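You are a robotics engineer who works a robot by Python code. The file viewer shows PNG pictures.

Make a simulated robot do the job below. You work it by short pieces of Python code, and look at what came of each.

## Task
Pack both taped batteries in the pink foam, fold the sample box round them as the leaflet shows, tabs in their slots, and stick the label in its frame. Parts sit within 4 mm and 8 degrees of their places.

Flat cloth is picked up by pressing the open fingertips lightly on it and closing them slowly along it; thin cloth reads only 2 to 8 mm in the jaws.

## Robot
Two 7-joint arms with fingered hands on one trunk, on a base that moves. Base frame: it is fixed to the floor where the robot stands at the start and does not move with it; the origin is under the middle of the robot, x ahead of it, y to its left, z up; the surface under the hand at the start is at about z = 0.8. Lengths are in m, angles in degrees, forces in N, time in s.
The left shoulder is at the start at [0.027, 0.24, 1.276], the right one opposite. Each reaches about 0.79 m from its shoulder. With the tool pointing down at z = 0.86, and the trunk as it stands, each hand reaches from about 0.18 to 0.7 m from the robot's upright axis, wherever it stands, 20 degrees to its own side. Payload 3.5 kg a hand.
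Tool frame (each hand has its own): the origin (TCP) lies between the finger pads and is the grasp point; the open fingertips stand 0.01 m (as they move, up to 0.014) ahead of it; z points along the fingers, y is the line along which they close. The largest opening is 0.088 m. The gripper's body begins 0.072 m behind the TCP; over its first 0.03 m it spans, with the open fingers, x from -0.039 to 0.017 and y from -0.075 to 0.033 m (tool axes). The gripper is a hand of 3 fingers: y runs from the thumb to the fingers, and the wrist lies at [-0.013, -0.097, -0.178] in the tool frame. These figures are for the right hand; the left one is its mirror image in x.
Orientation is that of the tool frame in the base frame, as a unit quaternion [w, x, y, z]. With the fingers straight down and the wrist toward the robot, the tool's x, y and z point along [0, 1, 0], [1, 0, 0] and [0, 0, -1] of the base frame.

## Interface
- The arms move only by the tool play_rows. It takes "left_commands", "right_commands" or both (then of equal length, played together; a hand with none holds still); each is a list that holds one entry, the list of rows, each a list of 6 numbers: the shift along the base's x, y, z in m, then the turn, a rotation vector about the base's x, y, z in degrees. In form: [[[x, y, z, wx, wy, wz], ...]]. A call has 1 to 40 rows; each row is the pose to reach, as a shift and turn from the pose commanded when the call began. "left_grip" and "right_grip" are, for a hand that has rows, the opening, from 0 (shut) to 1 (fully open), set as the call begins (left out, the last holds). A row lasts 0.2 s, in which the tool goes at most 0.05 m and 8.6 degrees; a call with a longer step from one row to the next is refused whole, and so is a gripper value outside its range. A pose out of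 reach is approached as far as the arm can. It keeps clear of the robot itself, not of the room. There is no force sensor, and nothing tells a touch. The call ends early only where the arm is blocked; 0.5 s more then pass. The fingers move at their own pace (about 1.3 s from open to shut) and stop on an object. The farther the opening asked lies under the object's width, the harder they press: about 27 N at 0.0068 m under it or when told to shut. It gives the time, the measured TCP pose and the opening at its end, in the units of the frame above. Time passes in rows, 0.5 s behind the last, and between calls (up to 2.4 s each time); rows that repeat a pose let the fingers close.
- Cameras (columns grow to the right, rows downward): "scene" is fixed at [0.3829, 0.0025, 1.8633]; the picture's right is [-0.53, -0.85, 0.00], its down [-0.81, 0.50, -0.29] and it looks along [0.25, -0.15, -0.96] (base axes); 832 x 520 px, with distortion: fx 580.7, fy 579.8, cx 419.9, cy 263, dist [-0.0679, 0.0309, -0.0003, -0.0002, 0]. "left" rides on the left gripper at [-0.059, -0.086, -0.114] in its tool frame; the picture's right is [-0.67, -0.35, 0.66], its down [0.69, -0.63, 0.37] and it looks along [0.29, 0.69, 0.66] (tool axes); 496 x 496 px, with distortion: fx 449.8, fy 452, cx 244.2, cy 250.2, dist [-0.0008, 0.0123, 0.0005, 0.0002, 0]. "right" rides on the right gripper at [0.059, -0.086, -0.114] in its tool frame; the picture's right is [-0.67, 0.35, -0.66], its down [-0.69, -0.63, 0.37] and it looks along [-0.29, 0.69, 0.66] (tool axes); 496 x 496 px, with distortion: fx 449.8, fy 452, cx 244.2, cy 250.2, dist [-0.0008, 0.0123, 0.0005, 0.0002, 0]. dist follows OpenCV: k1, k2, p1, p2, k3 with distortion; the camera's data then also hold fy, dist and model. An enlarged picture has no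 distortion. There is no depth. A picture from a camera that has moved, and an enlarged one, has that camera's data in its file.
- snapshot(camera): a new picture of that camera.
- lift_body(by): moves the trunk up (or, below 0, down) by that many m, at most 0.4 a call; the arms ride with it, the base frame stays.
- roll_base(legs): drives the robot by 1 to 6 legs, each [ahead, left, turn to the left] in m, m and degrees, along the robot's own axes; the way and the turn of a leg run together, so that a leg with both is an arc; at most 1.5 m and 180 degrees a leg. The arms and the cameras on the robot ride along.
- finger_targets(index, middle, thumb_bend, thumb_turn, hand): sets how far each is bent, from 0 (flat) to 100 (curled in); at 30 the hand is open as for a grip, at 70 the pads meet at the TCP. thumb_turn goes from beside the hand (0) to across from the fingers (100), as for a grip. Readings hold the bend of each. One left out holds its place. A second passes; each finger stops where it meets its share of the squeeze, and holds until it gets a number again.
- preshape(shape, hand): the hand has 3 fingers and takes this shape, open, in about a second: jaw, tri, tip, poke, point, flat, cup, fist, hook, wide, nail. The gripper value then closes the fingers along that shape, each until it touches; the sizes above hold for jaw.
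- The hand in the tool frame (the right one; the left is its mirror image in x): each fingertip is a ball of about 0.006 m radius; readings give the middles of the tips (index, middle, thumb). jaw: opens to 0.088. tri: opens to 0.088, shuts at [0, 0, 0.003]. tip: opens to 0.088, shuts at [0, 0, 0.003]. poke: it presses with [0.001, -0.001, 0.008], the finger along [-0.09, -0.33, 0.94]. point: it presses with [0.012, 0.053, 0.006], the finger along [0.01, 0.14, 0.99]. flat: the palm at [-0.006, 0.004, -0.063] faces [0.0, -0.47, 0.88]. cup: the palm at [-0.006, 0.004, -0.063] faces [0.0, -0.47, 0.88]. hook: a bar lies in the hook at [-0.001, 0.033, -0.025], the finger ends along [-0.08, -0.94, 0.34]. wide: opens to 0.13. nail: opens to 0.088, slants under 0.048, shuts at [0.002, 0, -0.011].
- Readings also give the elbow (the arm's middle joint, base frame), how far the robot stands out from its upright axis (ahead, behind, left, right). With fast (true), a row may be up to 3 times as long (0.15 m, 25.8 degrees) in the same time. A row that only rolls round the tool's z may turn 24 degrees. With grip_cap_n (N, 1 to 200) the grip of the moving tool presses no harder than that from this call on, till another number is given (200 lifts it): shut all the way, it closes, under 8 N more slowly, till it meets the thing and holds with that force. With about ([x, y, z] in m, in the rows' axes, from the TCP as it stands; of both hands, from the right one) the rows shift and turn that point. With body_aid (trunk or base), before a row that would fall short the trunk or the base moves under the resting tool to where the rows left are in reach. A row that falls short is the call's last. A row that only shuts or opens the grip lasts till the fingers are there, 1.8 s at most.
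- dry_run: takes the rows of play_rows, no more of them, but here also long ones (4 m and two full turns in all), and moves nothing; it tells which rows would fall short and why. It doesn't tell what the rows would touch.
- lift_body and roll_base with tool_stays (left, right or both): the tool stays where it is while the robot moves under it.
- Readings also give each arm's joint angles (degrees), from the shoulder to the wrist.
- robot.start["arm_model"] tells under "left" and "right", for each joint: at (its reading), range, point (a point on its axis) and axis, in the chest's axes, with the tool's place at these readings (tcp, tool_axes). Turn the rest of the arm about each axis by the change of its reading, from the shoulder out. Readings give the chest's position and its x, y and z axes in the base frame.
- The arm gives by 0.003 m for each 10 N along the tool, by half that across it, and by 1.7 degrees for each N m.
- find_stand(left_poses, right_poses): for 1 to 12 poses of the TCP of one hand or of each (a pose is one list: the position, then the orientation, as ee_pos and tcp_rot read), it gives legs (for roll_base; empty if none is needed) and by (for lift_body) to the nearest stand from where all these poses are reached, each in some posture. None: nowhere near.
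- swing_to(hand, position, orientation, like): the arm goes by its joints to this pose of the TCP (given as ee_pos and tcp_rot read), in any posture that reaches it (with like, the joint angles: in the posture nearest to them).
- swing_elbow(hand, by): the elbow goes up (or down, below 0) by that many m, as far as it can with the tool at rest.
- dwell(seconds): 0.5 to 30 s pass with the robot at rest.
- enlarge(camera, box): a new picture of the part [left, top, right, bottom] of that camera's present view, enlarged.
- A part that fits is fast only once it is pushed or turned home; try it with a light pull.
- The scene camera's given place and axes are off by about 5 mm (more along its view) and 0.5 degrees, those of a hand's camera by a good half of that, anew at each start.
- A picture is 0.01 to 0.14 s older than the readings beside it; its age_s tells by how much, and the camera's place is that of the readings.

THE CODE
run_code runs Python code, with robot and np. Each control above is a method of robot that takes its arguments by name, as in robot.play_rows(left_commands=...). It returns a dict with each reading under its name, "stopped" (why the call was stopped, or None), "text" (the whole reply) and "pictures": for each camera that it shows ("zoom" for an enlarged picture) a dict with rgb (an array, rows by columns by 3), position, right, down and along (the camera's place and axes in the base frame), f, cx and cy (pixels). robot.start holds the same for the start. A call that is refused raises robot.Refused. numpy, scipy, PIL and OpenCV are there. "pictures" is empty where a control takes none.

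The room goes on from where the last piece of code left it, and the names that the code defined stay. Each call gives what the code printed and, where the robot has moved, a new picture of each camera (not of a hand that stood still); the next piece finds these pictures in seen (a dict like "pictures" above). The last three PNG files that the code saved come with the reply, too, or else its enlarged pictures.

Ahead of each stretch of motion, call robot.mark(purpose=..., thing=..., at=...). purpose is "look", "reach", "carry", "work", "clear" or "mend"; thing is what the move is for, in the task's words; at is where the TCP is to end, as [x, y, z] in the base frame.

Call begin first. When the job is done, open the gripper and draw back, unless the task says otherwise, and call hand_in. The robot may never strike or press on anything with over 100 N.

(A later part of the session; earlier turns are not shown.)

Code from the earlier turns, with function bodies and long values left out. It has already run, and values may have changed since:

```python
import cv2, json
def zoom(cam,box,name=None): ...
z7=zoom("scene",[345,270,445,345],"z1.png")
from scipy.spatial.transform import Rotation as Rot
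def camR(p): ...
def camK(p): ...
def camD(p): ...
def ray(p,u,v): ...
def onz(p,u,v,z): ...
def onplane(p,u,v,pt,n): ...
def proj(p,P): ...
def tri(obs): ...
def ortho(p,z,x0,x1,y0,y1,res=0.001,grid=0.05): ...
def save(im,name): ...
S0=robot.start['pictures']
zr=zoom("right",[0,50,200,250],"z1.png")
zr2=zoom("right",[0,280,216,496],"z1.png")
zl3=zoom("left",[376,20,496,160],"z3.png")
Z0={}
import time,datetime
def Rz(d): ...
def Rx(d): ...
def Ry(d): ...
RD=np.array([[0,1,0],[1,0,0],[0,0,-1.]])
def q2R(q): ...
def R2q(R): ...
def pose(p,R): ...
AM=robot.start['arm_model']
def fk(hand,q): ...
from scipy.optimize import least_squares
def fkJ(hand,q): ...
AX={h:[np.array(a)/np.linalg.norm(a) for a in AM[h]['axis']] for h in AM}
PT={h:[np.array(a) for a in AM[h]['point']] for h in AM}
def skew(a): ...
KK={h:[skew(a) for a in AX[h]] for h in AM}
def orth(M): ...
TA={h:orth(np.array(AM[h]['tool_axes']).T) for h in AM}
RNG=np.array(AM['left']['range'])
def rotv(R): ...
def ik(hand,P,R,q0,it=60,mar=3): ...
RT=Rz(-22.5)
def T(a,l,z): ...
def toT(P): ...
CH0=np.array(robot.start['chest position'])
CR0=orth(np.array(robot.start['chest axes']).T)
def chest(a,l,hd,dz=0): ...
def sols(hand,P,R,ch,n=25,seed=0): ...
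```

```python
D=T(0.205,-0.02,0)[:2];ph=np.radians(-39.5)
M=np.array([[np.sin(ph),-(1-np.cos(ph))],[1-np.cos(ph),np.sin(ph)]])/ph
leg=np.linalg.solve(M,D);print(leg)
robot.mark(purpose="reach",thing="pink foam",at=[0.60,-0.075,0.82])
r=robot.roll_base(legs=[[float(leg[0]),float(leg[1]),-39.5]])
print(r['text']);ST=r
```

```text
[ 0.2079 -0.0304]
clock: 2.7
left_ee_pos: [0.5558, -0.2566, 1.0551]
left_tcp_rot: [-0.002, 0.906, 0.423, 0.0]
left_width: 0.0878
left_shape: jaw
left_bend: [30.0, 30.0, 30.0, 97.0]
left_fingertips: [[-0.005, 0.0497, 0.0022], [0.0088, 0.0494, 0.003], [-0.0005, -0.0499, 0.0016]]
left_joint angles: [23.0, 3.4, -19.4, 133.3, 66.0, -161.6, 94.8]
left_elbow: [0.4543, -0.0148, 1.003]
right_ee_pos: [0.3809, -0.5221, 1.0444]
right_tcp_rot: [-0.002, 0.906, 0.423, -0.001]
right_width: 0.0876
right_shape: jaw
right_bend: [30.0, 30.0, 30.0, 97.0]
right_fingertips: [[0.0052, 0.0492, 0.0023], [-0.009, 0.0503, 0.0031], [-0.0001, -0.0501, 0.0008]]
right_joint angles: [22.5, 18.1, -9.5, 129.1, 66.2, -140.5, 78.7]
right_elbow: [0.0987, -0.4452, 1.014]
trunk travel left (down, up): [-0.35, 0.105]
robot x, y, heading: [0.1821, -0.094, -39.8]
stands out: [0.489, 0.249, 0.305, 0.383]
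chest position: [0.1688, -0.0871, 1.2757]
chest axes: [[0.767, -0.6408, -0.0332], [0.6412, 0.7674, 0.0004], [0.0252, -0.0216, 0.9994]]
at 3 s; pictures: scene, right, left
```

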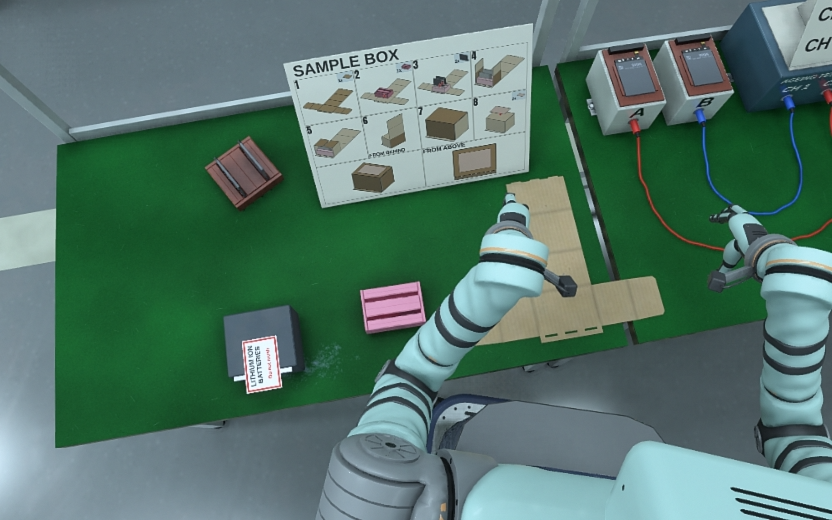

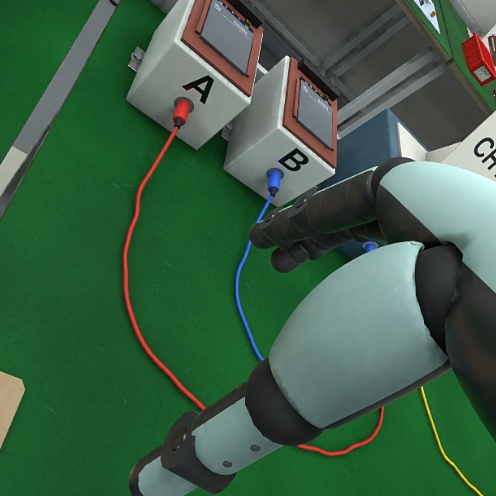

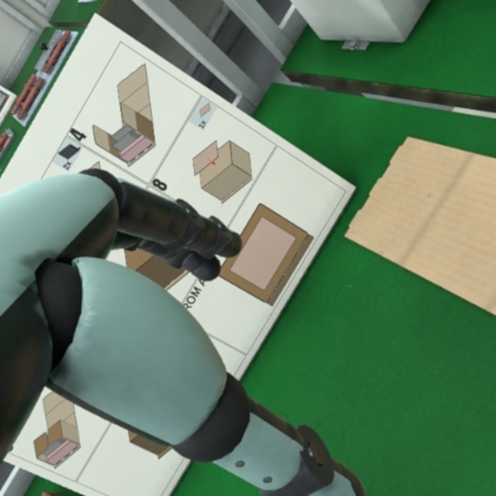

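```python
def mosaic(cam,k=3,box=None):
    W,H=(832,520) if cam=='scene' else (496,496)
    n=k; w,h=W/n,H/n
    tiles=[robot.enlarge(camera=cam,box=[i*w,j*h,(i+1)*w,(j+1)*h])['pictures']['zoom'] for j in range(n) for i in range(n)]
    f=np.mean([t['f'] for t in tiles]); base=tiles[0]
    cx,cy=base['cx'],base['cy']; out=np.zeros((int(H*n),int(W*n),3),np.uint8)
    for t in tiles:
        s=f/t['f']; A=np.array([[s,0,cx-s*t['cx']],[0,s,cy-s*t['cy']]])
        im=cv2.warpAffine(t['rgb'],A,(out.shape[1],out.shape[0]),flags=cv2.INTER_LINEAR,borderMode=cv2.BORDER_REPLICATE)
        m=cv2.warpAffine(np.ones(t['rgb'].shape[:2],np.float32),A,(out.shape[1],out.shape[0]))>0.01
        out[m]=im[m]
    p=dict(base);p.update(rgb=out,f=f,cx=cx,cy=cy);return p
t0=time.time()
MS1=mosaic('scene',3);ML1=mosaic('left',2);MR1=mosaic('right',2)
print(time.time()-t0,MS1['f'],MS1['cx'],MS1['cy'],ML1['f'],ML1['cx'],ML1['cy'])
Z1={}
Z1['base']=zoom("scene",[515,265,655,352],"z1.png")
Z1['lfar']=zoom("left",[330,110,496,276],"z2.png")
save(ML1['rgb'],'z3.png')
```

```text
20.575157403945923 1673.7555555555555 1238.1 775.3 900.15 488.3 499.2
at 3 s; pictures: z1.png, z2.png, z3.png
```

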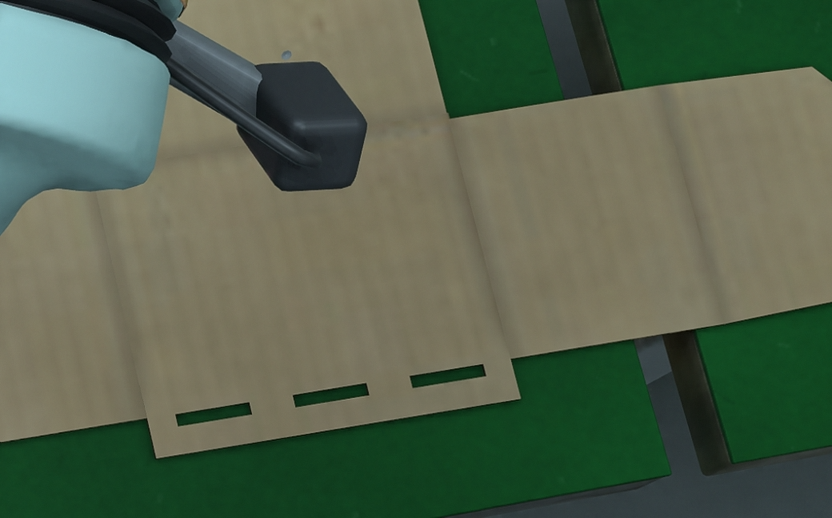

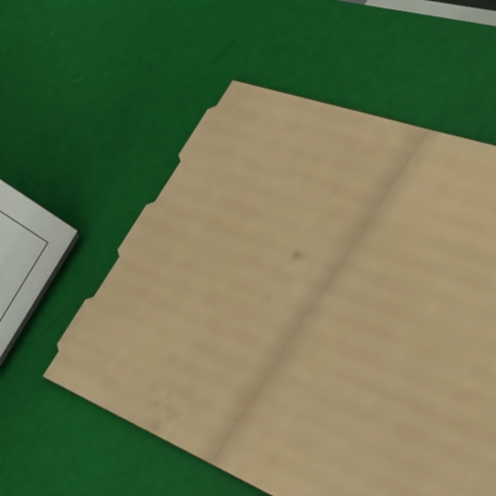

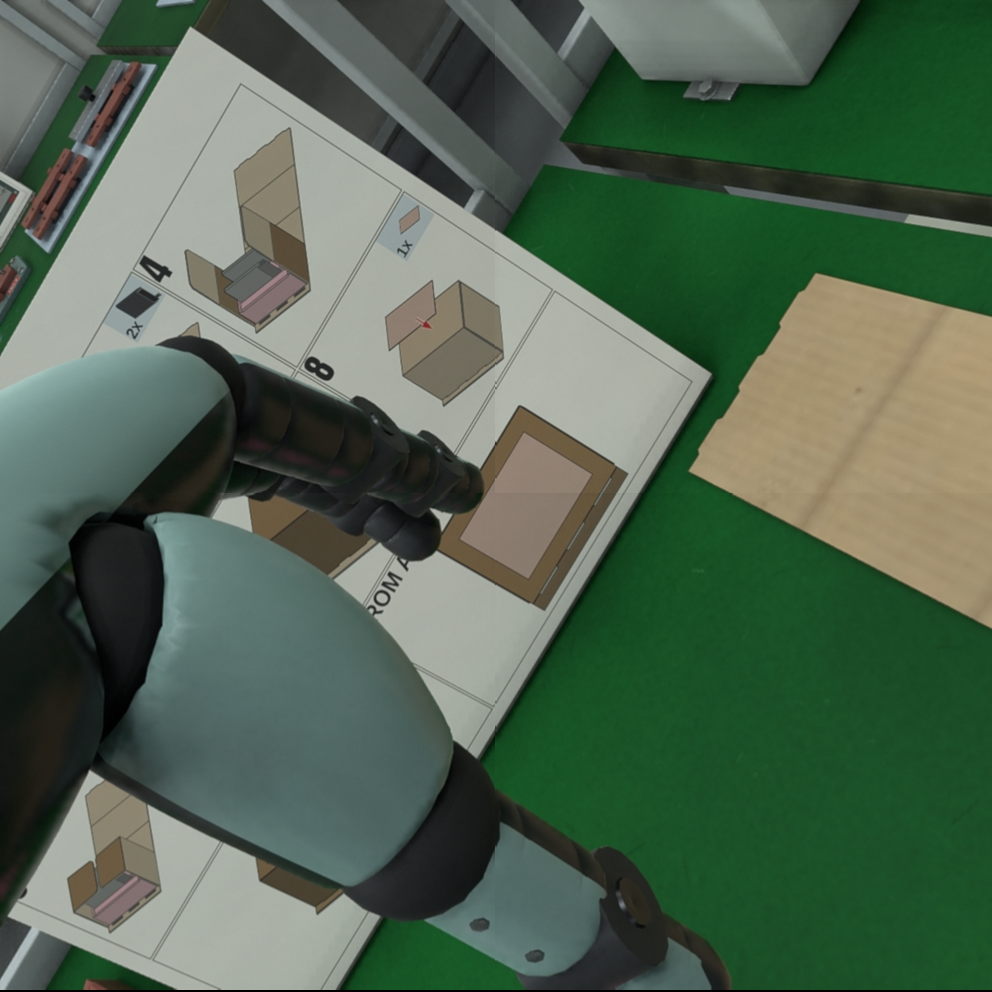

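```python
def planeimg(p,o,e1,e2,n1,n2,res):
    I,J=np.meshgrid(np.arange(n1),np.arange(n2),indexing='ij')
    P=o+res*(I.ravel()[:,None]*e1+J.ravel()[:,None]*e2)
    uv=proj(p,P).astype(np.float32);H,W=p['rgb'].shape[:2]
    ok=((uv[:,0]>3)&(uv[:,0]<W-6)&(uv[:,1]>3)&(uv[:,1]<H-6)).reshape(n1,n2)
    g=p['rgb'].astype(np.float32).mean(2)
    im=cv2.remap(np.log(g+10),uv[:,0].reshape(n1,n2),uv[:,1].reshape(n1,n2),cv2.INTER_CUBIC,borderMode=cv2.BORDER_REPLICATE)
    im=cv2.GaussianBlur(im,(0,0),1.2)-cv2.GaussianBlur(im,(0,0),9)
    return im,ok
def match(pa,pb,o,e1,e2,L1,L2,res=0.0008,tw=20,sr=26,thr=0.7,step=20):
    n1,n2=int(L1/res),int(L2/res);o=np.array(o,float)
    A,oa=planeimg(pa,o,e1,e2,n1,n2,res);B,ob=planeimg(pb,o,e1,e2,n1,n2,res)
    out=[];m=tw+sr
    for i in range(m,n1-m,step):
        for j in range(m,n2-m,step):
            if not(ob[i-tw:i+tw+1,j-tw:j+tw+1].all() and oa[i-tw:i+tw+1,j-tw:j+tw+1].all()):continue
            t=B[i-tw:i+tw+1,j-tw:j+tw+1]
            gx,gy=np.gradient(t);ev=np.linalg.eigvalsh([[(gx*gx).sum(),(gx*gy).sum()],[(gx*gy).sum(),(gy*gy).sum()]])
            if ev[0]<0.25*ev[1]:continue
            c=cv2.matchTemplate(A[i-m:i+m+1,j-m:j+m+1],t,cv2.TM_CCOEFF_NORMED)
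            y,x=np.unravel_index(c.argmax(),c.shape)
            if c[y,x]<thr or min(y,x)<1 or max(y,x)>=2*sr:continue
            dy=0.5*(c[y-1,x]-c[y+1,x])/(c[y-1,x]-2*c[y,x]+c[y+1,x]);dx=0.5*(c[y,x-1]-c[y,x+1])/(c[y,x-1]-2*c[y,x]+c[y,x+1])
            Pb=o+res*(i*e1+j*e2);Pa=o+res*((i+y+dy-sr)*e1+(j+x+dx-sr)*e2)
            out.append((Pa,Pb,c[y,x]))
    return out
EA,EL,EZ=RT[:,0],RT[:,1],RT[:,2]
def tabmatch(pa,pb,z=0.805,**k): return match(pa,pb,T(0.42,-0.75,z),EA,EL,0.7,1.5,**k)
MT={}
for nm,pb in [('L0',S0['left']),('R0',S0['right']),('L1',ML1),('R1',MR1)]:
    m=tabmatch(MS1,pb,thr=0.6);MT[nm]=(pb,m);d=np.array([toT(a-b)[:2] for a,b,c in m])
    print(nm,len(m), np.median(d,0) if len(m) else None, np.std(d,0) if len(m) else None)
q1=zoom("left",[40,55,170,185],"z1.png")
q2=zoom("left",[205,190,325,310],"z2.png")
q3=zoom("left",[10,385,100,475],"z3.png")
```

```text
L0 265 [ 0.0026 -0.0075] [0.003  0.0051]
R0 215 [-0.0049 -0.0052] [0.0046 0.0046]
L1 133 [-0.0025 -0.0079] [0.0027 0.0038]
R1 200 [-0.0057 -0.0025] [0.0028 0.0043]
at 3 s; pictures: z1.png, z2.png, z3.png
```

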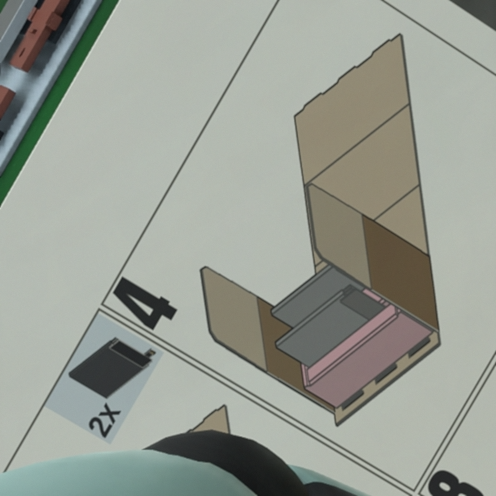

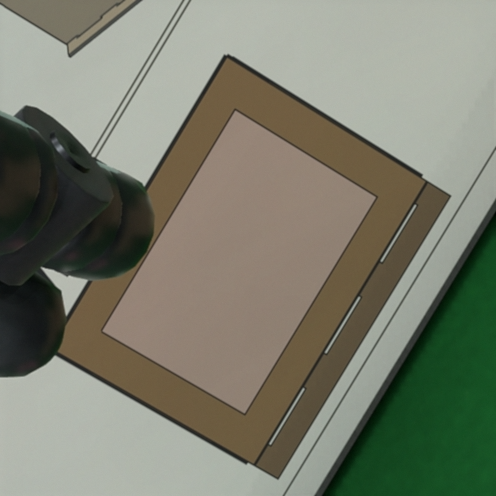

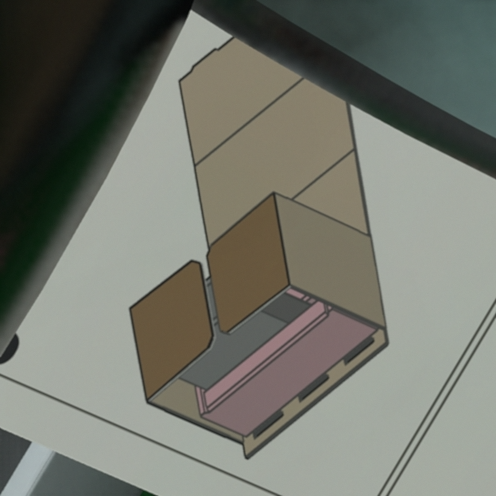

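```python
VIEWS={}   # name -> (cam, picture)
PL=[]      # plane matches: (viewA, dirsA, viewB, dirsB)
def dirs(p,P):
    X=(np.array(P)-p['position'])@camR(p).T; return X/np.linalg.norm(X,axis=1)[:,None]
VIEWS['S']=('scene',MS1)
def addplane(nm,cam,pb,m):
    VIEWS[nm]=(cam,pb)
    PL[:]=[x for x in PL if x[2]!=nm]
    PL.append(('S',dirs(MS1,[a for a,b,c in m]),nm,dirs(pb,[b for a,b,c in m])))
for nm,(pb,m) in MT.items(): addplane(nm,'left' if nm[0]=='L' else 'right',pb,m)
PTS=[]  # free points: list of [(view,dir),...]
TIP=[]  # (view, dir, 3D point, sigma)
CAL={c:np.zeros(6) for c in ('scene','left','right')};VC={};ZT=0.805
def corr(p,c):
    R=camR(p); return np.array(p['position'])+R.T@c[:3], cv2.Rodrigues(c[3:].copy())[0]@R
def solveBA(verbose=True):
    global ZT
    names=[n for n in VIEWS if n!='S']
    sig=np.r_[[.004,.004,.007],[np.radians(.4)]*3,([.0025]*3+[np.radians(.25)]*3)*2,[.02],([.0005]*3+[np.radians(.1)]*3)*len(names)]
    def unpack(x):
        x=x*sig;c={'scene':x[:6],'left':x[6:12],'right':x[12:18]}
        vc={n:x[19+6*i:25+6*i] for i,n in enumerate(names)};vc['S']=np.zeros(6)
        return c,vc,0.8+x[18]
    def res(x,rep=False):
        c,vc,zt=unpack(x);po={n:corr(VIEWS[n][1],c[VIEWS[n][0]]+vc[n]) for n in VIEWS};out=[x]
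        for na,da,nb,db in PL:
            def hit(n,d):
                o,R=po[n];w=d@R;return (o+w*((zt-o[2])/w[:,2])[:,None])[:,:2]
            e=(hit(na,da)-hit(nb,db));n=np.linalg.norm(e,axis=1)
            if rep: print(nb,len(n),'med mm %.2f'%(1000*np.median(n)))
            s=0.0005;w=np.sqrt(np.log1p((n/s)**2))/(n+1e-12)*min(1,np.sqrt(40/len(n)))
            out.append((e*w[:,None]).ravel())
        for ob in PTS:
            A=np.zeros((3,3));b=np.zeros(3);rs=[]
            for n,d in ob:
                o,R=po[n];w=d@R;M=np.eye(3)-np.outer(w,w);A+=M;b+=M@o;rs.append((o,M))
            X=np.linalg.solve(A,b);e=np.concatenate([M@(X-o) for o,M in rs])
            if rep: print('pt',toT(X),'%.2f'%(1000*np.linalg.norm(e)))
            out.append(e/0.0005)
        for n,d,X,s in TIP:
            o,R=po[n];w=d@R;e=(np.eye(3)-np.outer(w,w))@(X-o);out.append(e/s)
            if rep: print('tip',n,1000*e)
        return np.concatenate(out)
    best=None
    x=np.zeros(len(sig))
    s=least_squares(res,x,method='trf',max_nfev=200)
    c,vc,ZT=unpack(s.x);CAL.update(c);VC.update(vc)
    if verbose:
        res(s.x,True);cov=np.linalg.inv(s.jac.T@s.jac);sd=np.sqrt(np.diag(cov))*sig
        for k in c: print(k,1000*c[k][:3],np.degrees(c[k][3:]))
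        print('ZT',ZT,'sd',sd[18], 'scene sd',1000*sd[:3],np.degrees(sd[3:6]))
        for n in names: print(' ',n,1000*vc[n][:3],np.degrees(vc[n][3:]))
def C(p,cam,view=None):
    o,R=corr(p,CAL[cam]+(VC[view] if view else 0));q=dict(p);q.update(position=o,right=R[0],down=R[1],along=R[2]);return q
solveBA()
```

```text
L0 265 med mm 0.26
R0 215 med mm 0.16
L1 133 med mm 0.36
R1 200 med mm 0.17
scene [ 2.7271 -1.7816 -3.1077] [-0.0007  0.366   0.1587]
left [-0.0048 -0.7677  0.2393] [-0.1707 -0.2211 -0.0404]
right [-0.8086  0.9239 -0.2304] [0.0758 0.0731 0.4012]
ZT 0.8007705223405028 sd 0.0023212309876445374 scene sd [2.4487 2.7055 3.0984] [0.1506 0.1328 0.135 ]
  L0 [-0.0637 -0.0843  0.2489] [ 0.006  -0.0318 -0.0117]
  R0 [ 0.0382  0.1207 -0.1425] [0.0386 0.0035 0.0571]
  L1 [ 0.0635  0.0536 -0.2393] [-0.0333 -0.0036  0.0052]
  R1 [-0.0705 -0.0837  0.1333] [-0.0265  0.0082  0.0071]
at 3 s; pictures: none, as the robot has not moved
```

```python
def Sx(p): return C(p,'scene')
def tp(p,u,v,z): return toT(onz(p,u,v,z))
b=Sx(Z1['base'])
print('base');
for nm,uv in dict(lipL=(156,458),lipR=(521,399),wingLnear=(147,419),wingRnear=(511,359),backR=(450,118),s1a=(176,415),s1b=(178,426),s1c=(249,403),s1d=(252,414),s2a=(293,396),s2d=(369,394),s3a=(410,376),s3c=(483,365),s3d=(486,376)).items(): print(nm,tp(b,*uv,0.803))
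print('backL',tp(Sx(Z0['bl_left']),445,118,0.803))
def tt(obs):
    X,e=tri(obs);return toT(X),np.round(1000*max(e),2)
bl=Sx(Z0['bl_left']);rr=C(zr2,'right','R0')
for a,c in [((77,183),(240,38)),((65,204),(220,32)),((103,401),(60,108)),((122,418),(50,130)),((445,118),(396,310)),((231,152),(305,149)),((281,399),(123,277))]:
    print('lw',tt([(bl,*a),(rr,*c)]))
bf=Sx(Z0['bl_far']);ll=C(Z1['lfar'],'left','L1')
for a,c in [((183,101),(43,376)),((521,51),(233,81)),((418,227),(296,256)),((216,91),(57,345)),((485,50),(207,110)),((227,296),(212,465)),((570,243),(432,130))]:
    print('far',tt([(bf,*a),(ll,*c)]))
f=Sx(z7);rr=C(zr,'right','R0');ll=C(zl3,'left','L0')
for a,c in [((177,139),(165,67)),((583,78),(305,321)),((628,352),(118,370)),((628,378),(83,416))]: print('foam',tt([(f,*a),(rr,*c)]))
for a,c in [((177,139),(158,205)),((213,417),(234,395)),((226,440),(283,464))]: print('foamL',tt([(f,*a),(ll,*c)]))
def tips(st,h):
    return np.array(st[h+'_ee_pos'])+np.array(st[h+'_fingertips'])@q2R(st[h+'_tcp_rot']).T
for h,box,nm in (('left',[170,200,270,300],'z1.png'),('right',[230,200,330,300],'z2.png')):
    p=zoom(h,box);pc=C(p,h);im=p['rgb'].copy()
    for X in tips(ST,h):
        uv=proj(pc,X)[0];rad=pc['f']*0.006/np.linalg.norm(X-pc['position']);cv2.circle(im,(int(uv[0]),int(uv[1])),int(rad),(255,0,0),1)
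    save(im,nm)
```

```text
base
lipL [ 0.4846 -0.0957  0.803 ]
lipR [ 0.485  -0.2136  0.803 ]
wingLnear [ 0.4971 -0.0955  0.803 ]
wingRnear [ 0.4979 -0.2136  0.803 ]
backR [ 0.5779 -0.2135  0.803 ]
s1a [ 0.497  -0.1049  0.803 ]
s1b [ 0.4934 -0.1047  0.803 ]
s1c [ 0.4971 -0.1285  0.803 ]
s1d [ 0.4935 -0.1286  0.803 ]
s2a [ 0.4971 -0.1427  0.803 ]
s2d [ 0.494  -0.1666  0.803 ]
s3a [ 0.4976 -0.1807  0.803 ]
s3c [ 0.4974 -0.2044  0.803 ]
s3d [ 0.4938 -0.2045  0.803 ]
backL [ 0.577  -0.0942  0.803 ]
lw (array([0.5744, 0.0255, 0.8041]), np.float64(0.41))
lw (array([0.5682, 0.0306, 0.8044]), np.float64(0.27))
lw (array([0.5046, 0.0302, 0.8045]), np.float64(0.14))
lw (array([0.4986, 0.0252, 0.8044]), np.float64(0.26))
lw (array([ 0.5764, -0.0937,  0.8056]), np.float64(0.13))
lw (array([ 0.5764, -0.0241,  0.8039]), np.float64(0.33))
lw (array([ 0.4976, -0.0268,  0.8006]), np.float64(1.64))
far (array([ 0.8072, -0.0936,  0.8027]), np.float64(0.19))
far (array([ 0.8073, -0.2109,  0.8031]), np.float64(0.2))
far (array([ 0.7491, -0.1618,  0.8044]), np.float64(0.21))
far (array([ 0.8087, -0.1051,  0.8037]), np.float64(0.24))
far (array([ 0.8092, -0.1986,  0.8039]), np.float64(0.24))
far (array([ 0.7355, -0.094 ,  0.8019]), np.float64(0.51))
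far (array([ 0.7375, -0.213 ,  0.7987]), np.float64(0.16))
foam (array([0.6282, 0.2188, 0.8349]), np.float64(0.52))
foam (array([0.6265, 0.1101, 0.8383]), np.float64(0.22))
foam (array([0.5516, 0.11  , 0.8375]), np.float64(0.3))
foam (array([0.5515, 0.1095, 0.8033]), np.float64(0.24))
foamL (array([0.628 , 0.2192, 0.834 ]), np.float64(0.04))
foamL (array([0.5523, 0.2192, 0.8344]), np.float64(0.06))
foamL (array([0.5521, 0.2192, 0.8005]), np.float64(0.11))
at 3 s; pictures: z1.png, z2.png
```

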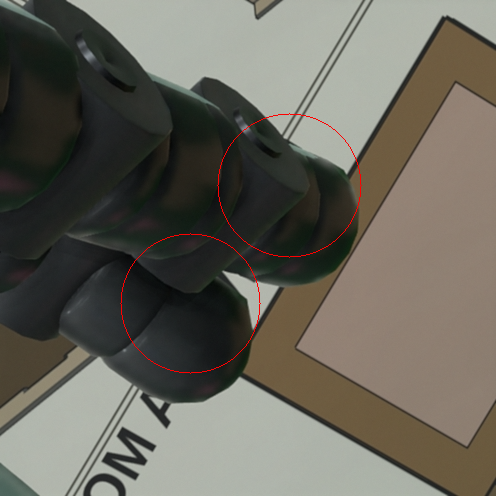

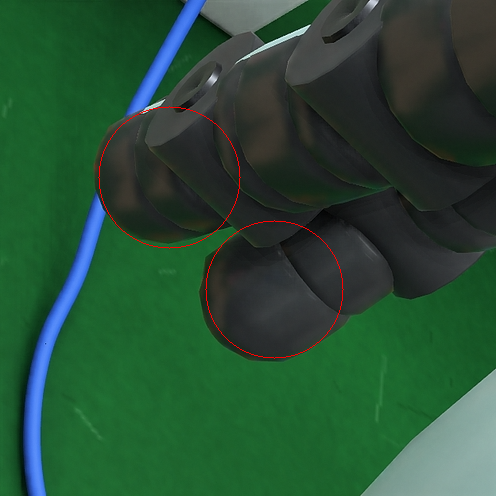

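```python
def pdir(p,u,v):
    o,d=ray(p,u,v);return camR(p)@d
pL=zoom('left',[170,200,270,300]);pR=zoom('right',[230,200,330,300])
TIP[:]=[('L1',pdir(pL,287,215),tips(ST,'left')[0],0.0006),('L1',pdir(pL,183,333),tips(ST,'left')[1],0.0006),('R1',pdir(pR,166,174),tips(ST,'right')[0],0.0006),('R1',pdir(pR,270,292),tips(ST,'right')[1],0.0006)]
solveBA()
from scipy.ndimage import gaussian_filter1d
CMD={}
def meas(h,st=None):
    st=st or ST;return np.array(st[h+'_ee_pos'],float),q2R(st[h+'_tcp_rot'])
def sync(*hs):
    for h in hs or ('left','right'): CMD[h]=meas(h)
sync()
def path(start,wps,v=0.18,w=35,blend=0.25,ease=0.4,n=None):
    # wps: (P,R[,v]) ; returns poses every 0.2 s
    Ps=[start[0]];Qs=[Rot.from_matrix(start[1]).as_quat()];p0,r0=start
    for wp in wps:
        p1=np.array(wp[0],float);r1=wp[1] if wp[1] is not None else r0;vv=wp[2] if len(wp)>2 else v
        rv=Rot.from_matrix(r1@r0.T).as_rotvec()
        k=max(1,int(np.ceil(max(np.linalg.norm(p1-p0)/vv,np.degrees(np.linalg.norm(rv))/w)/0.01)))
        for s in np.arange(1,k+1)/k:
            Ps.append(p0+(p1-p0)*s);q=(Rot.from_rotvec(rv*s)*Rot.from_matrix(r0)).as_quat()
            Qs.append(q if q@Qs[-1]>0 else -q)
        p0,r0=p1,r1
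    X=np.hstack([np.array(Ps),np.array(Qs)]);N=len(X)
    if blend>0 and len(wps)>1:
        m=min(N-1,int(blend*100*2));Xp=np.vstack([2*X[0]-X[m:0:-1],X,2*X[-1]-X[-2:-m-2:-1]])
        X2=gaussian_filter1d(Xp,blend*100/2,axis=0,mode='nearest')[m:m+N];X2[0]=X[0];X2[-1]=X[-1];X=X2
    Tt=(N-1)*0.01;e=min(ease,Tt);nn=n or max(1,int(np.ceil((Tt+e)/0.2)))
    tt_=np.linspace(0,Tt+e,2001);vel=np.minimum(1,np.minimum(tt_,Tt+e-tt_)/max(e,1e-6));s=np.r_[0,np.cumsum((vel[1:]+vel[:-1])/2)];s/=s[-1]
    out=[]
    for k in range(1,nn+1):
        u=np.interp(k/nn*(Tt+e),tt_,s)*(N-1);x=np.array([np.interp(u,np.arange(N),X[:,c]) for c in range(7)])
        out.append((x[:3],Rot.from_quat(x[3:]).as_matrix()))
    return out
def rows(h,ps):
    p0,r0=CMD[h];return [[[float(x) for x in np.r_[p-p0,Rot.from_matrix(r@r0.T).as_rotvec(degrees=True)]] for p,r in ps]]
def pad(L,R):
    n=max(len(x) for x in (L,R) if x)
    return [x+[x[-1]]*(n-len(x)) if x else None for x in (L,R)]
def report():
    for h in ('left','right'):
        p,r=meas(h);print(h,'T',toT(p),'err mm',np.round(1000*toT(p-CMD[h][0]),1),'deg',np.round(toT(Rot.from_matrix(r@CMD[h][1].T).as_rotvec(degrees=True)),1),'w',ST[h+'_width'],'bend',ST[h+'_bend'],'q',ST[h+'_joint angles'],'elb',np.round(toT(ST[h+'_elbow']),2))
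def play(L=None,R=None,lg=None,rg=None,quiet=False,**k):
    global ST
    L,R=pad(L,R);n=len(L or R)
    for i in range(0,n,40):
        a=dict(k)
        for h,x,g in (('left',L,lg),('right',R,rg)):
            if x:
                a[h+'_commands']=rows(h,x[i:i+40])
                if g is not None and i==0:a[h+'_grip']=float(g)
        ST=robot.play_rows(**a)
        for h,x in (('left',L),('right',R)):
            if x: CMD[h]=x[i:i+40][-1]
        if ST['stopped']:
            print('STOPPED',ST['stopped']);print(ST['text']);break
    extra=[l for l in ST['text'].split('\n') if not any(l.startswith(s) for s in ('clock','left_','right_','trunk','robot x','stands','chest'))]
    if extra and not ST['stopped']:print(extra)
    if not quiet: report()
    return ST
def dry(L=None,R=None):
    L,R=pad(L,R);a={}
    for h,x in (('left',L),('right',R)):
        if x:
            if len(x)>40: x=[x[int(round(i))] for i in np.linspace(0,len(x)-1,40)]
            a[h+'_commands']=rows(h,x)
    r=robot.dry_run(**a);print(len(L or R),'rows:',r['text']);return r
def campic(h,P,R):
    p=S0[h];p0,r0=meas(h,robot.start)
    q=dict(p);Rc=camR(p)@r0@R.T;q.update(position=P+R@(r0.T@(p['position']-p0)),right=Rc[0],down=Rc[1],along=Rc[2]);return q
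key=[T(0.497,-0.095,0.803),T(0.577,-0.095,0.803),T(0.577,-0.213,0.803),T(0.497,-0.213,0.803),T(0.537,-0.154,0.87),T(0.537,-0.338,0.803),T(0.537,0.03,0.803)]
for P,yaw in [((0.50,-0.36,0.92),80),((0.48,-0.34,0.91),70),((0.52,-0.36,0.90),85)]:
    R=RT@Rz(yaw)@RD;print(P,yaw,np.round(proj(campic('right',T(*P),R),key)).tolist())
```

```text
L0 265 med mm 0.27
R0 215 med mm 0.17
L1 133 med mm 0.36
R1 200 med mm 0.16
tip L1 [ 0.1044 -0.2356  0.208 ]
tip L1 [-0.1142 -0.3345 -0.0492]
tip R1 [-0.1201  0.174  -0.2633]
tip R1 [0.3145 0.0761 0.0706]
scene [ 3.6047 -2.7359 -2.5918] [-0.0504  0.3549  0.0246]
left [ 0.366  -2.6729  0.9641] [-0.2192 -0.2291 -0.1383]
right [-0.302   1.1038  1.0609] [ 0.1337 -0.0167  0.3059]
ZT 0.800471860201464 sd 0.001887609390518736 scene sd [2.2102 2.6113 1.7906] [0.1431 0.1146 0.0894]
  L0 [-0.0095 -0.0446  0.2444] [-0.0177 -0.0544 -0.0073]
  R0 [ 0.1606  0.2263 -0.1086] [ 0.0555 -0.0096  0.0562]
  L1 [ 0.0242 -0.0623 -0.2059] [-0.0174  0.0178 -0.0148]
  R1 [-0.1727 -0.1822  0.1511] [-0.0341  0.0069 -0.0072]
(0.5, -0.36, 0.92) 80 [[217.0, 106.0], [280.0, 164.0], [253.0, 258.0], [173.0, 195.0], [292.0, 134.0], [157.0, 383.0], [275.0, 70.0]]
(0.48, -0.34, 0.91) 70 [[197.0, 93.0], [268.0, 146.0], [257.0, 255.0], [170.0, 205.0], [287.0, 124.0], [187.0, 412.0], [248.0, 38.0]]
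(0.52, -0.36, 0.9) 85 [[234.0, 94.0], [296.0, 160.0], [262.0, 248.0], [182.0, 174.0], [310.0, 118.0], [148.0, 363.0], [296.0, 69.0]]
at 3 s; pictures: 062_zoom.png, 063_zoom.png
```

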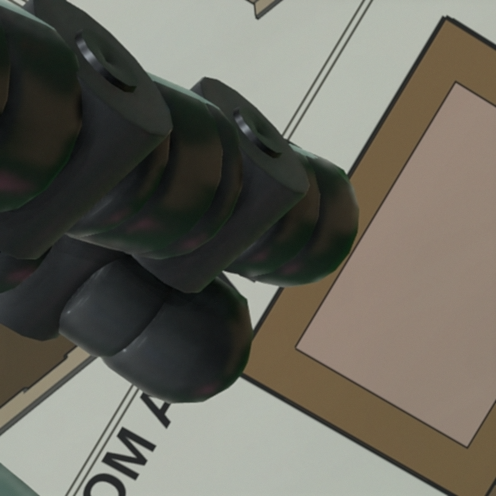

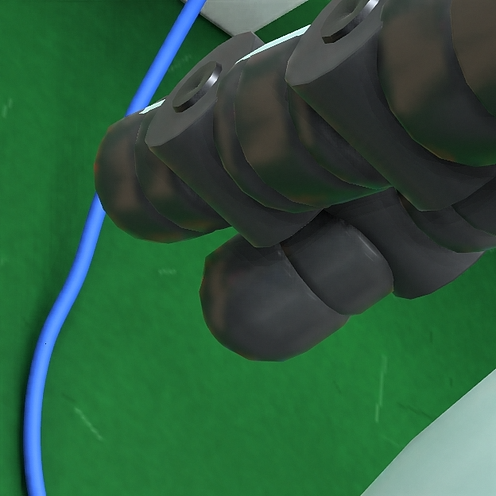

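```python
for P,yaw in [((0.53,-0.35,0.90),65),((0.55,-0.34,0.89),70),((0.53,-0.33,0.885),65),((0.56,-0.33,0.88),75)]:
    R=RT@Rz(yaw)@RD;print(P,yaw,np.round(proj(campic('right',T(*P),R),key)).tolist())
f=Sx(z7)
cs=np.array([tp(f,*uv,0.8345) for uv in [(177,139),(583,78),(628,352),(213,417)]]);print(cs,cs.mean(0))
RDT=RT@RD
L=path(CMD['left'],[(T(0.59,0.14,0.95),RDT),(T(0.59,0.165,0.875),RDT)])
R=path(CMD['right'],[(T(0.53,-0.33,0.885),RT@Rz(65)@RD)])
r=dry(L,R)
```

```text
(0.53, -0.35, 0.9) 65 [[127.0, 19.0], [214.0, 81.0], [203.0, 196.0], [94.0, 139.0], [222.0, 42.0], [119.0, 362.0], [188.0, -35.0]]
(0.55, -0.34, 0.89) 70 [[134.0, 16.0], [222.0, 86.0], [199.0, 199.0], [85.0, 130.0], [227.0, 37.0], [86.0, 367.0], [205.0, -28.0]]
(0.53, -0.33, 0.885) 65 [[133.0, 21.0], [224.0, 87.0], [214.0, 210.0], [99.0, 151.0], [237.0, 46.0], [126.0, 399.0], [196.0, -36.0]]
(0.56, -0.33, 0.88) 75 [[153.0, 21.0], [238.0, 96.0], [206.0, 207.0], [91.0, 126.0], [244.0, 40.0], [67.0, 374.0], [229.0, -14.0]]
[[0.63   0.2179 0.8345]
 [0.6294 0.1085 0.8345]
 [0.5542 0.1085 0.8345]
 [0.5543 0.2182 0.8345]] [0.592  0.1633 0.8345]
14 rows: every row is in reach
left fingertips at the last pose, as now bent (base frame): [[0.651, -0.093, 0.875], [0.657, -0.081, 0.874], [0.561, -0.051, 0.876]]
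right fingertips at the last pose, as now bent (base frame): [[0.396, -0.468, 0.885], [0.406, -0.478, 0.884], [0.326, -0.539, 0.886]]
at 3 s; pictures: scene
```

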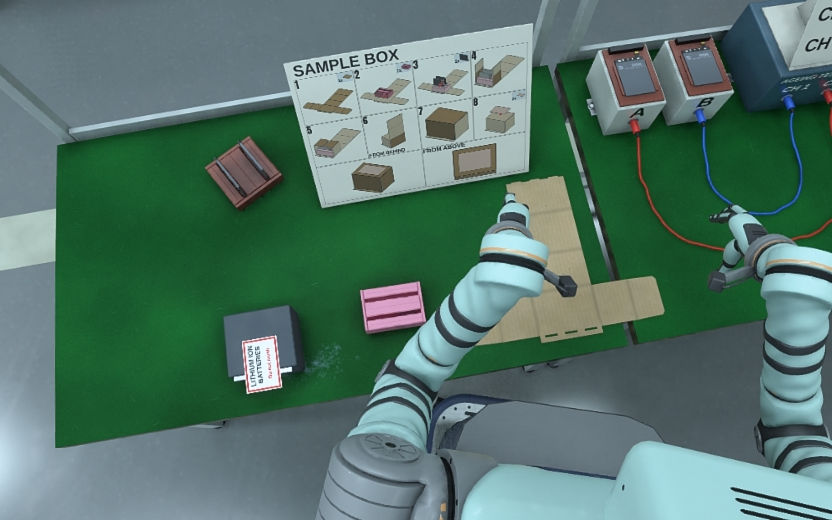

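```python
Rr=RT@Rz(67)@RD;Pr=T(0.515,-0.32,0.895)
print(np.round(proj(campic('right',Pr,Rr),key)).tolist())
L=path(CMD['left'],[(T(0.592,0.14,0.95),RDT),(T(0.592,0.1633,0.865),RDT)])
R=path(CMD['right'],[(Pr,Rr)])
robot.mark(purpose="reach",thing="pink foam",at=T(0.592,0.1633,0.865).tolist())
play(L,R,lg=1.0);
```

```text
[[152.0, 60.0], [237.0, 120.0], [226.0, 243.0], [118.0, 188.0], [252.0, 90.0], [140.0, 430.0], [213.0, 0.0]]
["left joints allow a turn about the tool's z of: [70.0, -70.0]", "right joints allow a turn about the tool's z of: [100.0, -210.0]"]
left T [0.59   0.166  0.8689] err mm [-2.   2.7  3.9] deg [-0.1  0.1 -0.2] w 0.0878 bend [30.0, 30.0, 30.0, 97.0] q [-12.3, 42.8, -22.5, 129.1, 26.7, -87.0, 82.9] elb [0.31 0.41 1.05]
right T [ 0.5129 -0.3179  0.8972] err mm [-2.1  2.1  2.2] deg [-0.   0.  -0.1] w 0.0876 bend [30.0, 30.0, 30.0, 97.0] q [14.2, 29.8, -12.5, 102.0, 98.5, -105.1, -25.9] elb [ 0.2  -0.42  1.02]
at 7 s; pictures: scene, right, left
```

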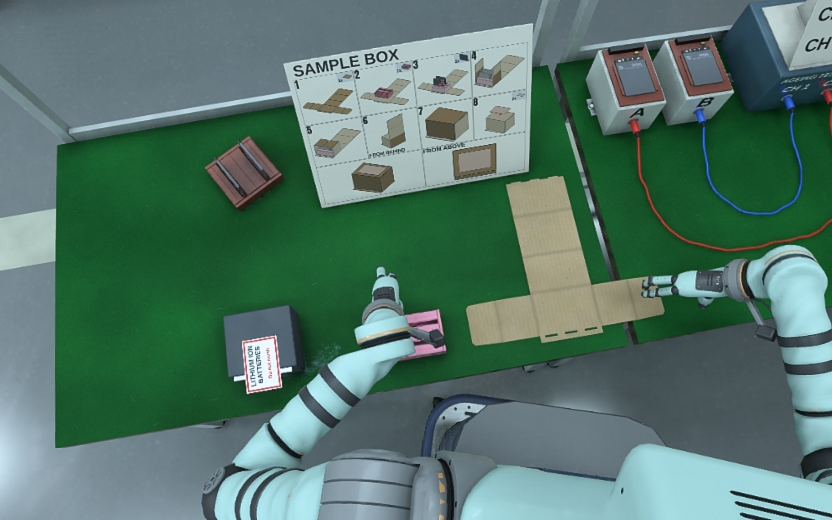

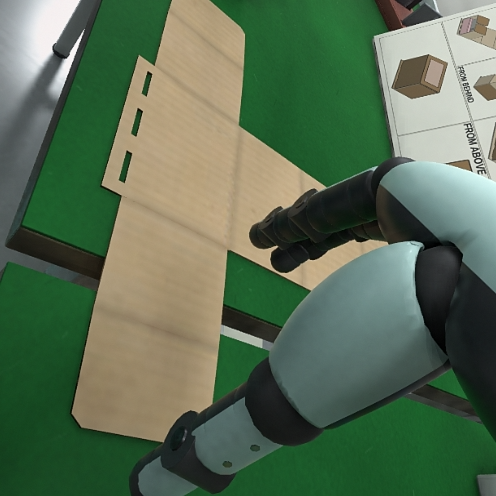

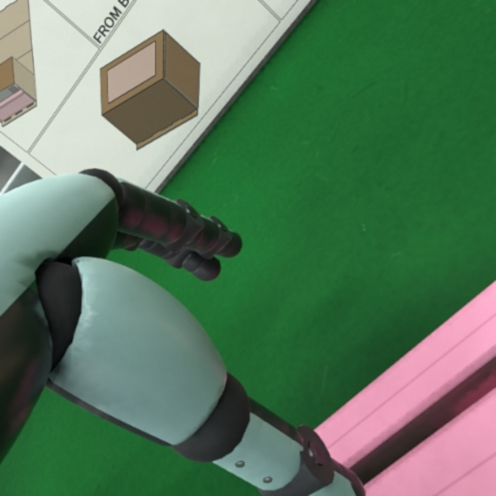

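```python
r=robot.snapshot(camera='left');print(r.keys());print(r['text']);print(ST['text'])
zf=zoom("scene",[345,255,485,375],"z1.png")
for p,R_ in L: print(toT(p))
```

```text
dict_keys(['stopped', 'text', 'taken', 'pictures'])
taken
clock: 6.8
left_ee_pos: [0.6086, -0.0724, 0.8689]
left_tcp_rot: [0.0, 0.833, 0.554, -0.001]
left_width: 0.0878
left_shape: jaw
left_bend: [30.0, 30.0, 30.0, 97.0]
left_fingertips: [[-0.005, 0.0497, 0.0022], [0.0088, 0.0494, 0.003], [-0.0005, -0.0499, 0.0016]]
left_joint angles: [-12.3, 42.8, -22.5, 129.1, 26.7, -87.0, 82.9]
left_elbow: [0.4443, 0.2554, 1.0475]
right_ee_pos: [0.3522, -0.49, 0.8972]
right_tcp_rot: [0.0, 0.388, 0.922, 0.0]
right_width: 0.0876
right_shape: jaw
right_bend: [30.0, 30.0, 30.0, 97.0]
right_fingertips: [[0.0052, 0.0492, 0.0023], [-0.009, 0.0503, 0.0031], [-0.0001, -0.0501, 0.0008]]
right_joint angles: [14.2, 29.8, -12.5, 102.0, 98.5, -105.1, -25.9]
right_elbow: [0.0266, -0.4622, 1.0207]
left joints allow a turn about the tool's z of: [70.0, -70.0]
right joints allow a turn about the tool's z of: [100.0, -210.0]
trunk travel left (down, up): [-0.35, 0.105]
robot x, y, heading: [0.1821, -0.0939, -39.8]
stands out: [0.441, 0.249, 0.512, 0.452]
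chest position: [0.1669, -0.085, 1.2762]
chest axes: [[0.7671, -0.6408, -0.0313], [0.6411, 0.7675, -0.0001], [0.0241, -0.0199, 0.9995]]
[ 0.6108 -0.017   1.0504]
[0.6081 0.0052 1.0362]
[0.6046 0.035  1.0171]
[0.601  0.0649 0.998 ]
[0.5974 0.0947 0.9789]
[0.5941 0.1231 0.9587]
[0.5923 0.1429 0.9321]
[0.592  0.1539 0.899 ]
[0.592  0.161  0.8735]
[0.592  0.1633 0.865 ]
at 7 s; pictures: z1.png
```

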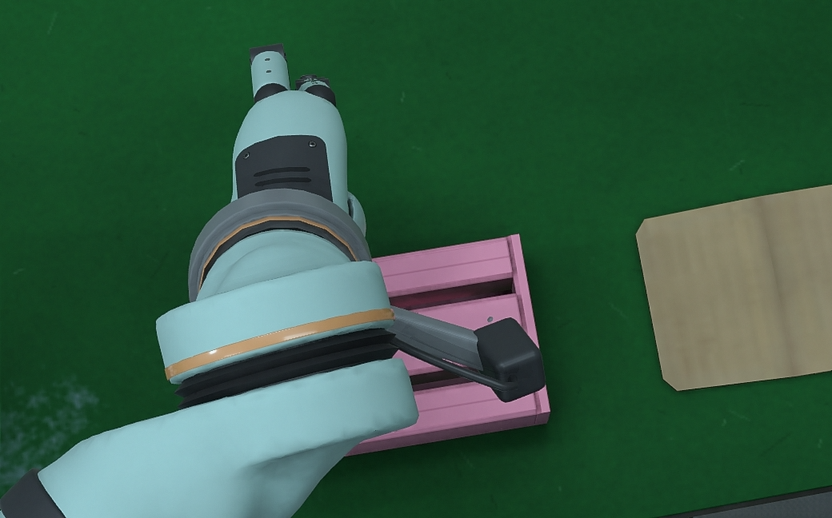

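```python
def addview(nm,cam,pb,thr=0.6):
    m=tabmatch(Sx(MS1),C(pb,cam),z=ZT,thr=thr,sr=10)
    if len(m)<15: print('few',len(m));return
    VIEWS[nm]=(cam,pb);PL[:]=[x for x in PL if x[2]!=nm]
    PL.append(('S',dirs(Sx(MS1),[a for a,b,c in m]),nm,dirs(C(pb,cam),[b for a,b,c in m])))
MR2=mosaic('right',2);ML2=mosaic('left',2)
addview('R2','right',MR2);addview('L2','left',ML2)
solveBA()
f=Sx(zf)
for uv in [(520,235),(549,411),(549,423),(372,259),(347,456)]: print(tp(f,*uv,ZT+0.034))
def orthoT(p,z,a0,a1,l0,l1,res=0.0004,grid=0.02):
    xs=np.arange(a1,a0,-res); ys=np.arange(l1,l0,-res)
    X,Y=np.meshgrid(xs,ys,indexing='ij')
    uv=proj(p,np.stack([X.ravel(),Y.ravel(),np.full(X.size,z)],1)@RT.T).astype(np.float32)
    im=cv2.remap(np.ascontiguousarray(p['rgb']),uv[:,0].reshape(X.shape),uv[:,1].reshape(X.shape),cv2.INTER_CUBIC)
    if grid:
        for x in np.arange(np.ceil(a0/grid)*grid,a1,grid):
            r=int(round((a1-x)/res)); cv2.line(im,(0,r),(12,r),(255,255,0),1); cv2.putText(im,f"{x:.2f}",(14,r+4),0,0.35,(255,255,0),1)
        for y in np.arange(np.ceil(l0/grid)*grid,l1,grid):
            c=int(round((l1-y)/res)); cv2.line(im,(c,0),(c,12),(255,255,0),1); cv2.putText(im,f"{y:.2f}",(c-14,24),0,0.35,(255,255,0),1)
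    return im
Z2=zoom('scene',[455,255,675,365])
o1=orthoT(Sx(Z2),ZT+0.002,0.45,0.62,-0.36,0.05);o2=orthoT(C(MR2,'right','R2'),ZT+0.002,0.45,0.62,-0.36,0.05)
save(np.vstack([o1,o2]),'z1.png');save(MR2['rgb'],'z2.png')
```

```text
L0 265 med mm 0.26
R0 215 med mm 0.17
L1 133 med mm 0.39
R1 200 med mm 0.16
R2 171 med mm 0.19
L2 61 med mm 0.12
tip L1 [ 0.045  -0.2792  0.1551]
tip L1 [-0.1798 -0.4128 -0.1093]
tip R1 [-0.2665  0.0487 -0.2129]
tip R1 [ 0.1851 -0.0183  0.1174]
scene [ 4.1924 -0.5217 -2.0785] [-0.1568  0.3755  0.0688]
left [ 0.6067 -2.7432  0.7417] [-0.2255 -0.1891 -0.0914]
right [-0.7616  1.228   0.4998] [ 0.0341 -0.09    0.312 ]
ZT 0.8014718531533798 sd 0.0008648330921689438 scene sd [1.7124 2.2621 1.4021] [0.1181 0.0922 0.0792]
  L0 [ 0.0675 -0.0583  0.1409] [-0.0166 -0.066   0.0014]
  R0 [0.2694 0.342  0.0771] [ 0.097  -0.0089  0.0768]
  L1 [-0.0719  0.0399 -0.4219] [-0.0137  0.0447 -0.0233]
  R1 [-0.0759 -0.1347  0.2467] [-0.0237  0.0206 -0.0184]
  R2 [-0.224  -0.1582 -0.3038] [-0.0679 -0.0261 -0.0085]
  L2 [ 0.0286 -0.0913  0.3106] [-0.0058 -0.0089  0.0072]
[0.5707 0.0809 0.8355]
[0.4958 0.0814 0.8355]
[0.491  0.0822 0.8355]
[0.5704 0.144  0.8355]
[0.4907 0.1664 0.8355]
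at 7 s; pictures: z1.png, z2.png
```

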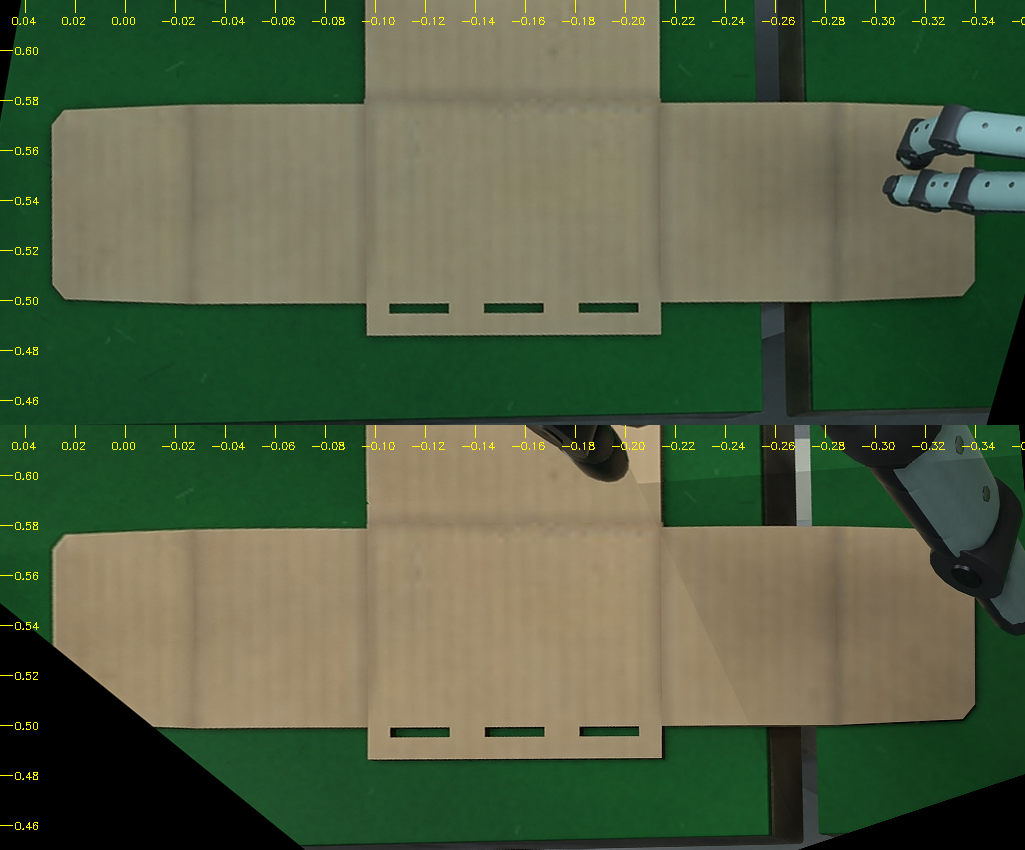

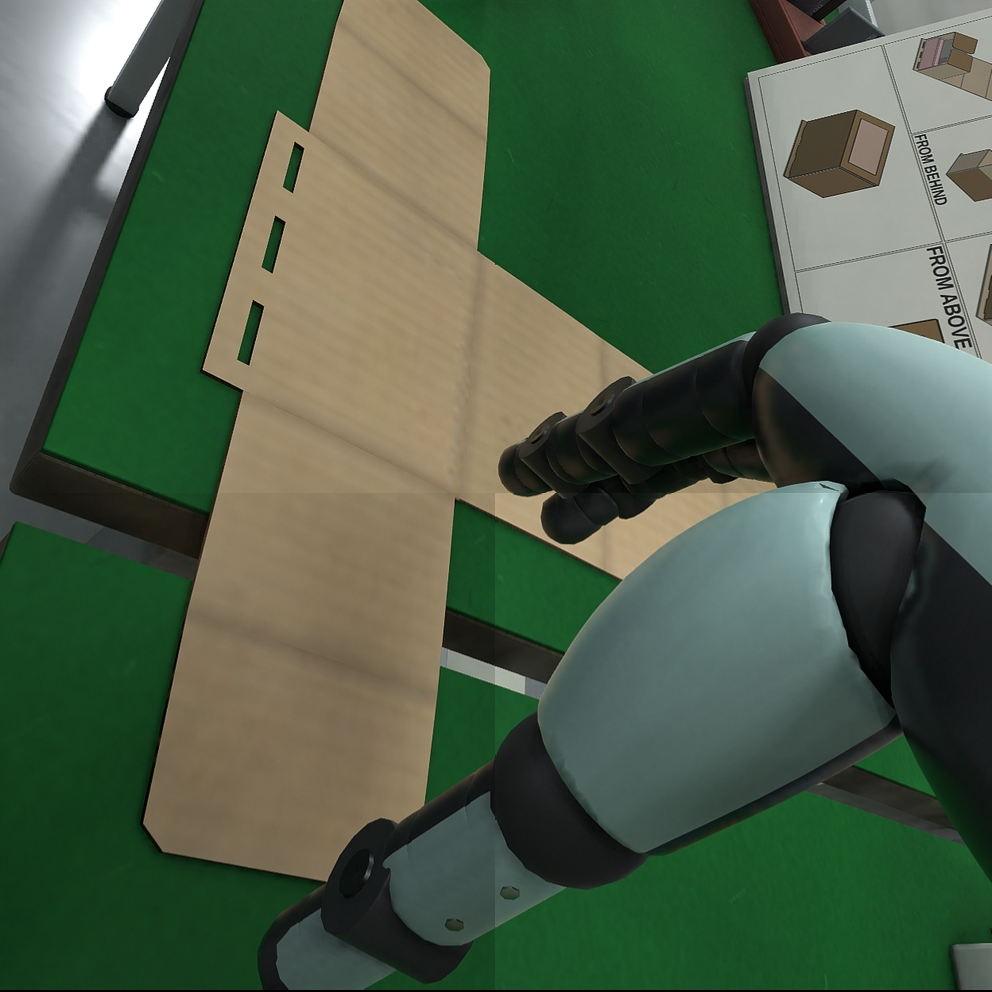

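```python
lc=C(ML2,'left','L2')
for uv in [(640,858),(990,566),(990,706),(722,950)]: print(tp(lc,*uv,ZT+0.034))
sync()
Pf=T(0.5332,0.1358,0.821)
L=path(CMD['left'],[(T(0.5332,0.1358,0.868),RDT),(Pf+[0,0,0.033],RDT)],v=0.12,blend=0.15)
robot.mark(purpose="mend",thing="pink foam",at=Pf.tolist())
play(L);
zz=zoom("scene",[345,255,485,375],"z1.png")
```

```text
[0.5688 0.1766 0.8355]
[0.5699 0.0992 0.8355]
[0.5536 0.1139 0.8355]
[0.5487 0.1712 0.8355]
["left joints allow a turn about the tool's z of: [80.0, -60.0]"]
left T [0.5325 0.1371 0.8518] err mm [-0.7  1.3 -2.2] deg [-0.   0.2  0.3] w 0.0878 bend [30.0, 30.0, 30.0, 97.0] q [-17.4, 36.8, -30.7, 132.3, 14.7, -89.9, 87.2] elb [0.27 0.39 1.03]
right T [ 0.513  -0.3181  0.8972] err mm [ 0.1 -0.2  0. ] deg [ 0.1 -0.   0. ] w 0.0876 bend [30.0, 30.0, 30.0, 97.0] q [14.2, 29.8, -12.5, 102.1, 98.6, -105.1, -25.7] elb [ 0.2  -0.42  1.02]
at 8 s; pictures: scene, left, z1.png
```

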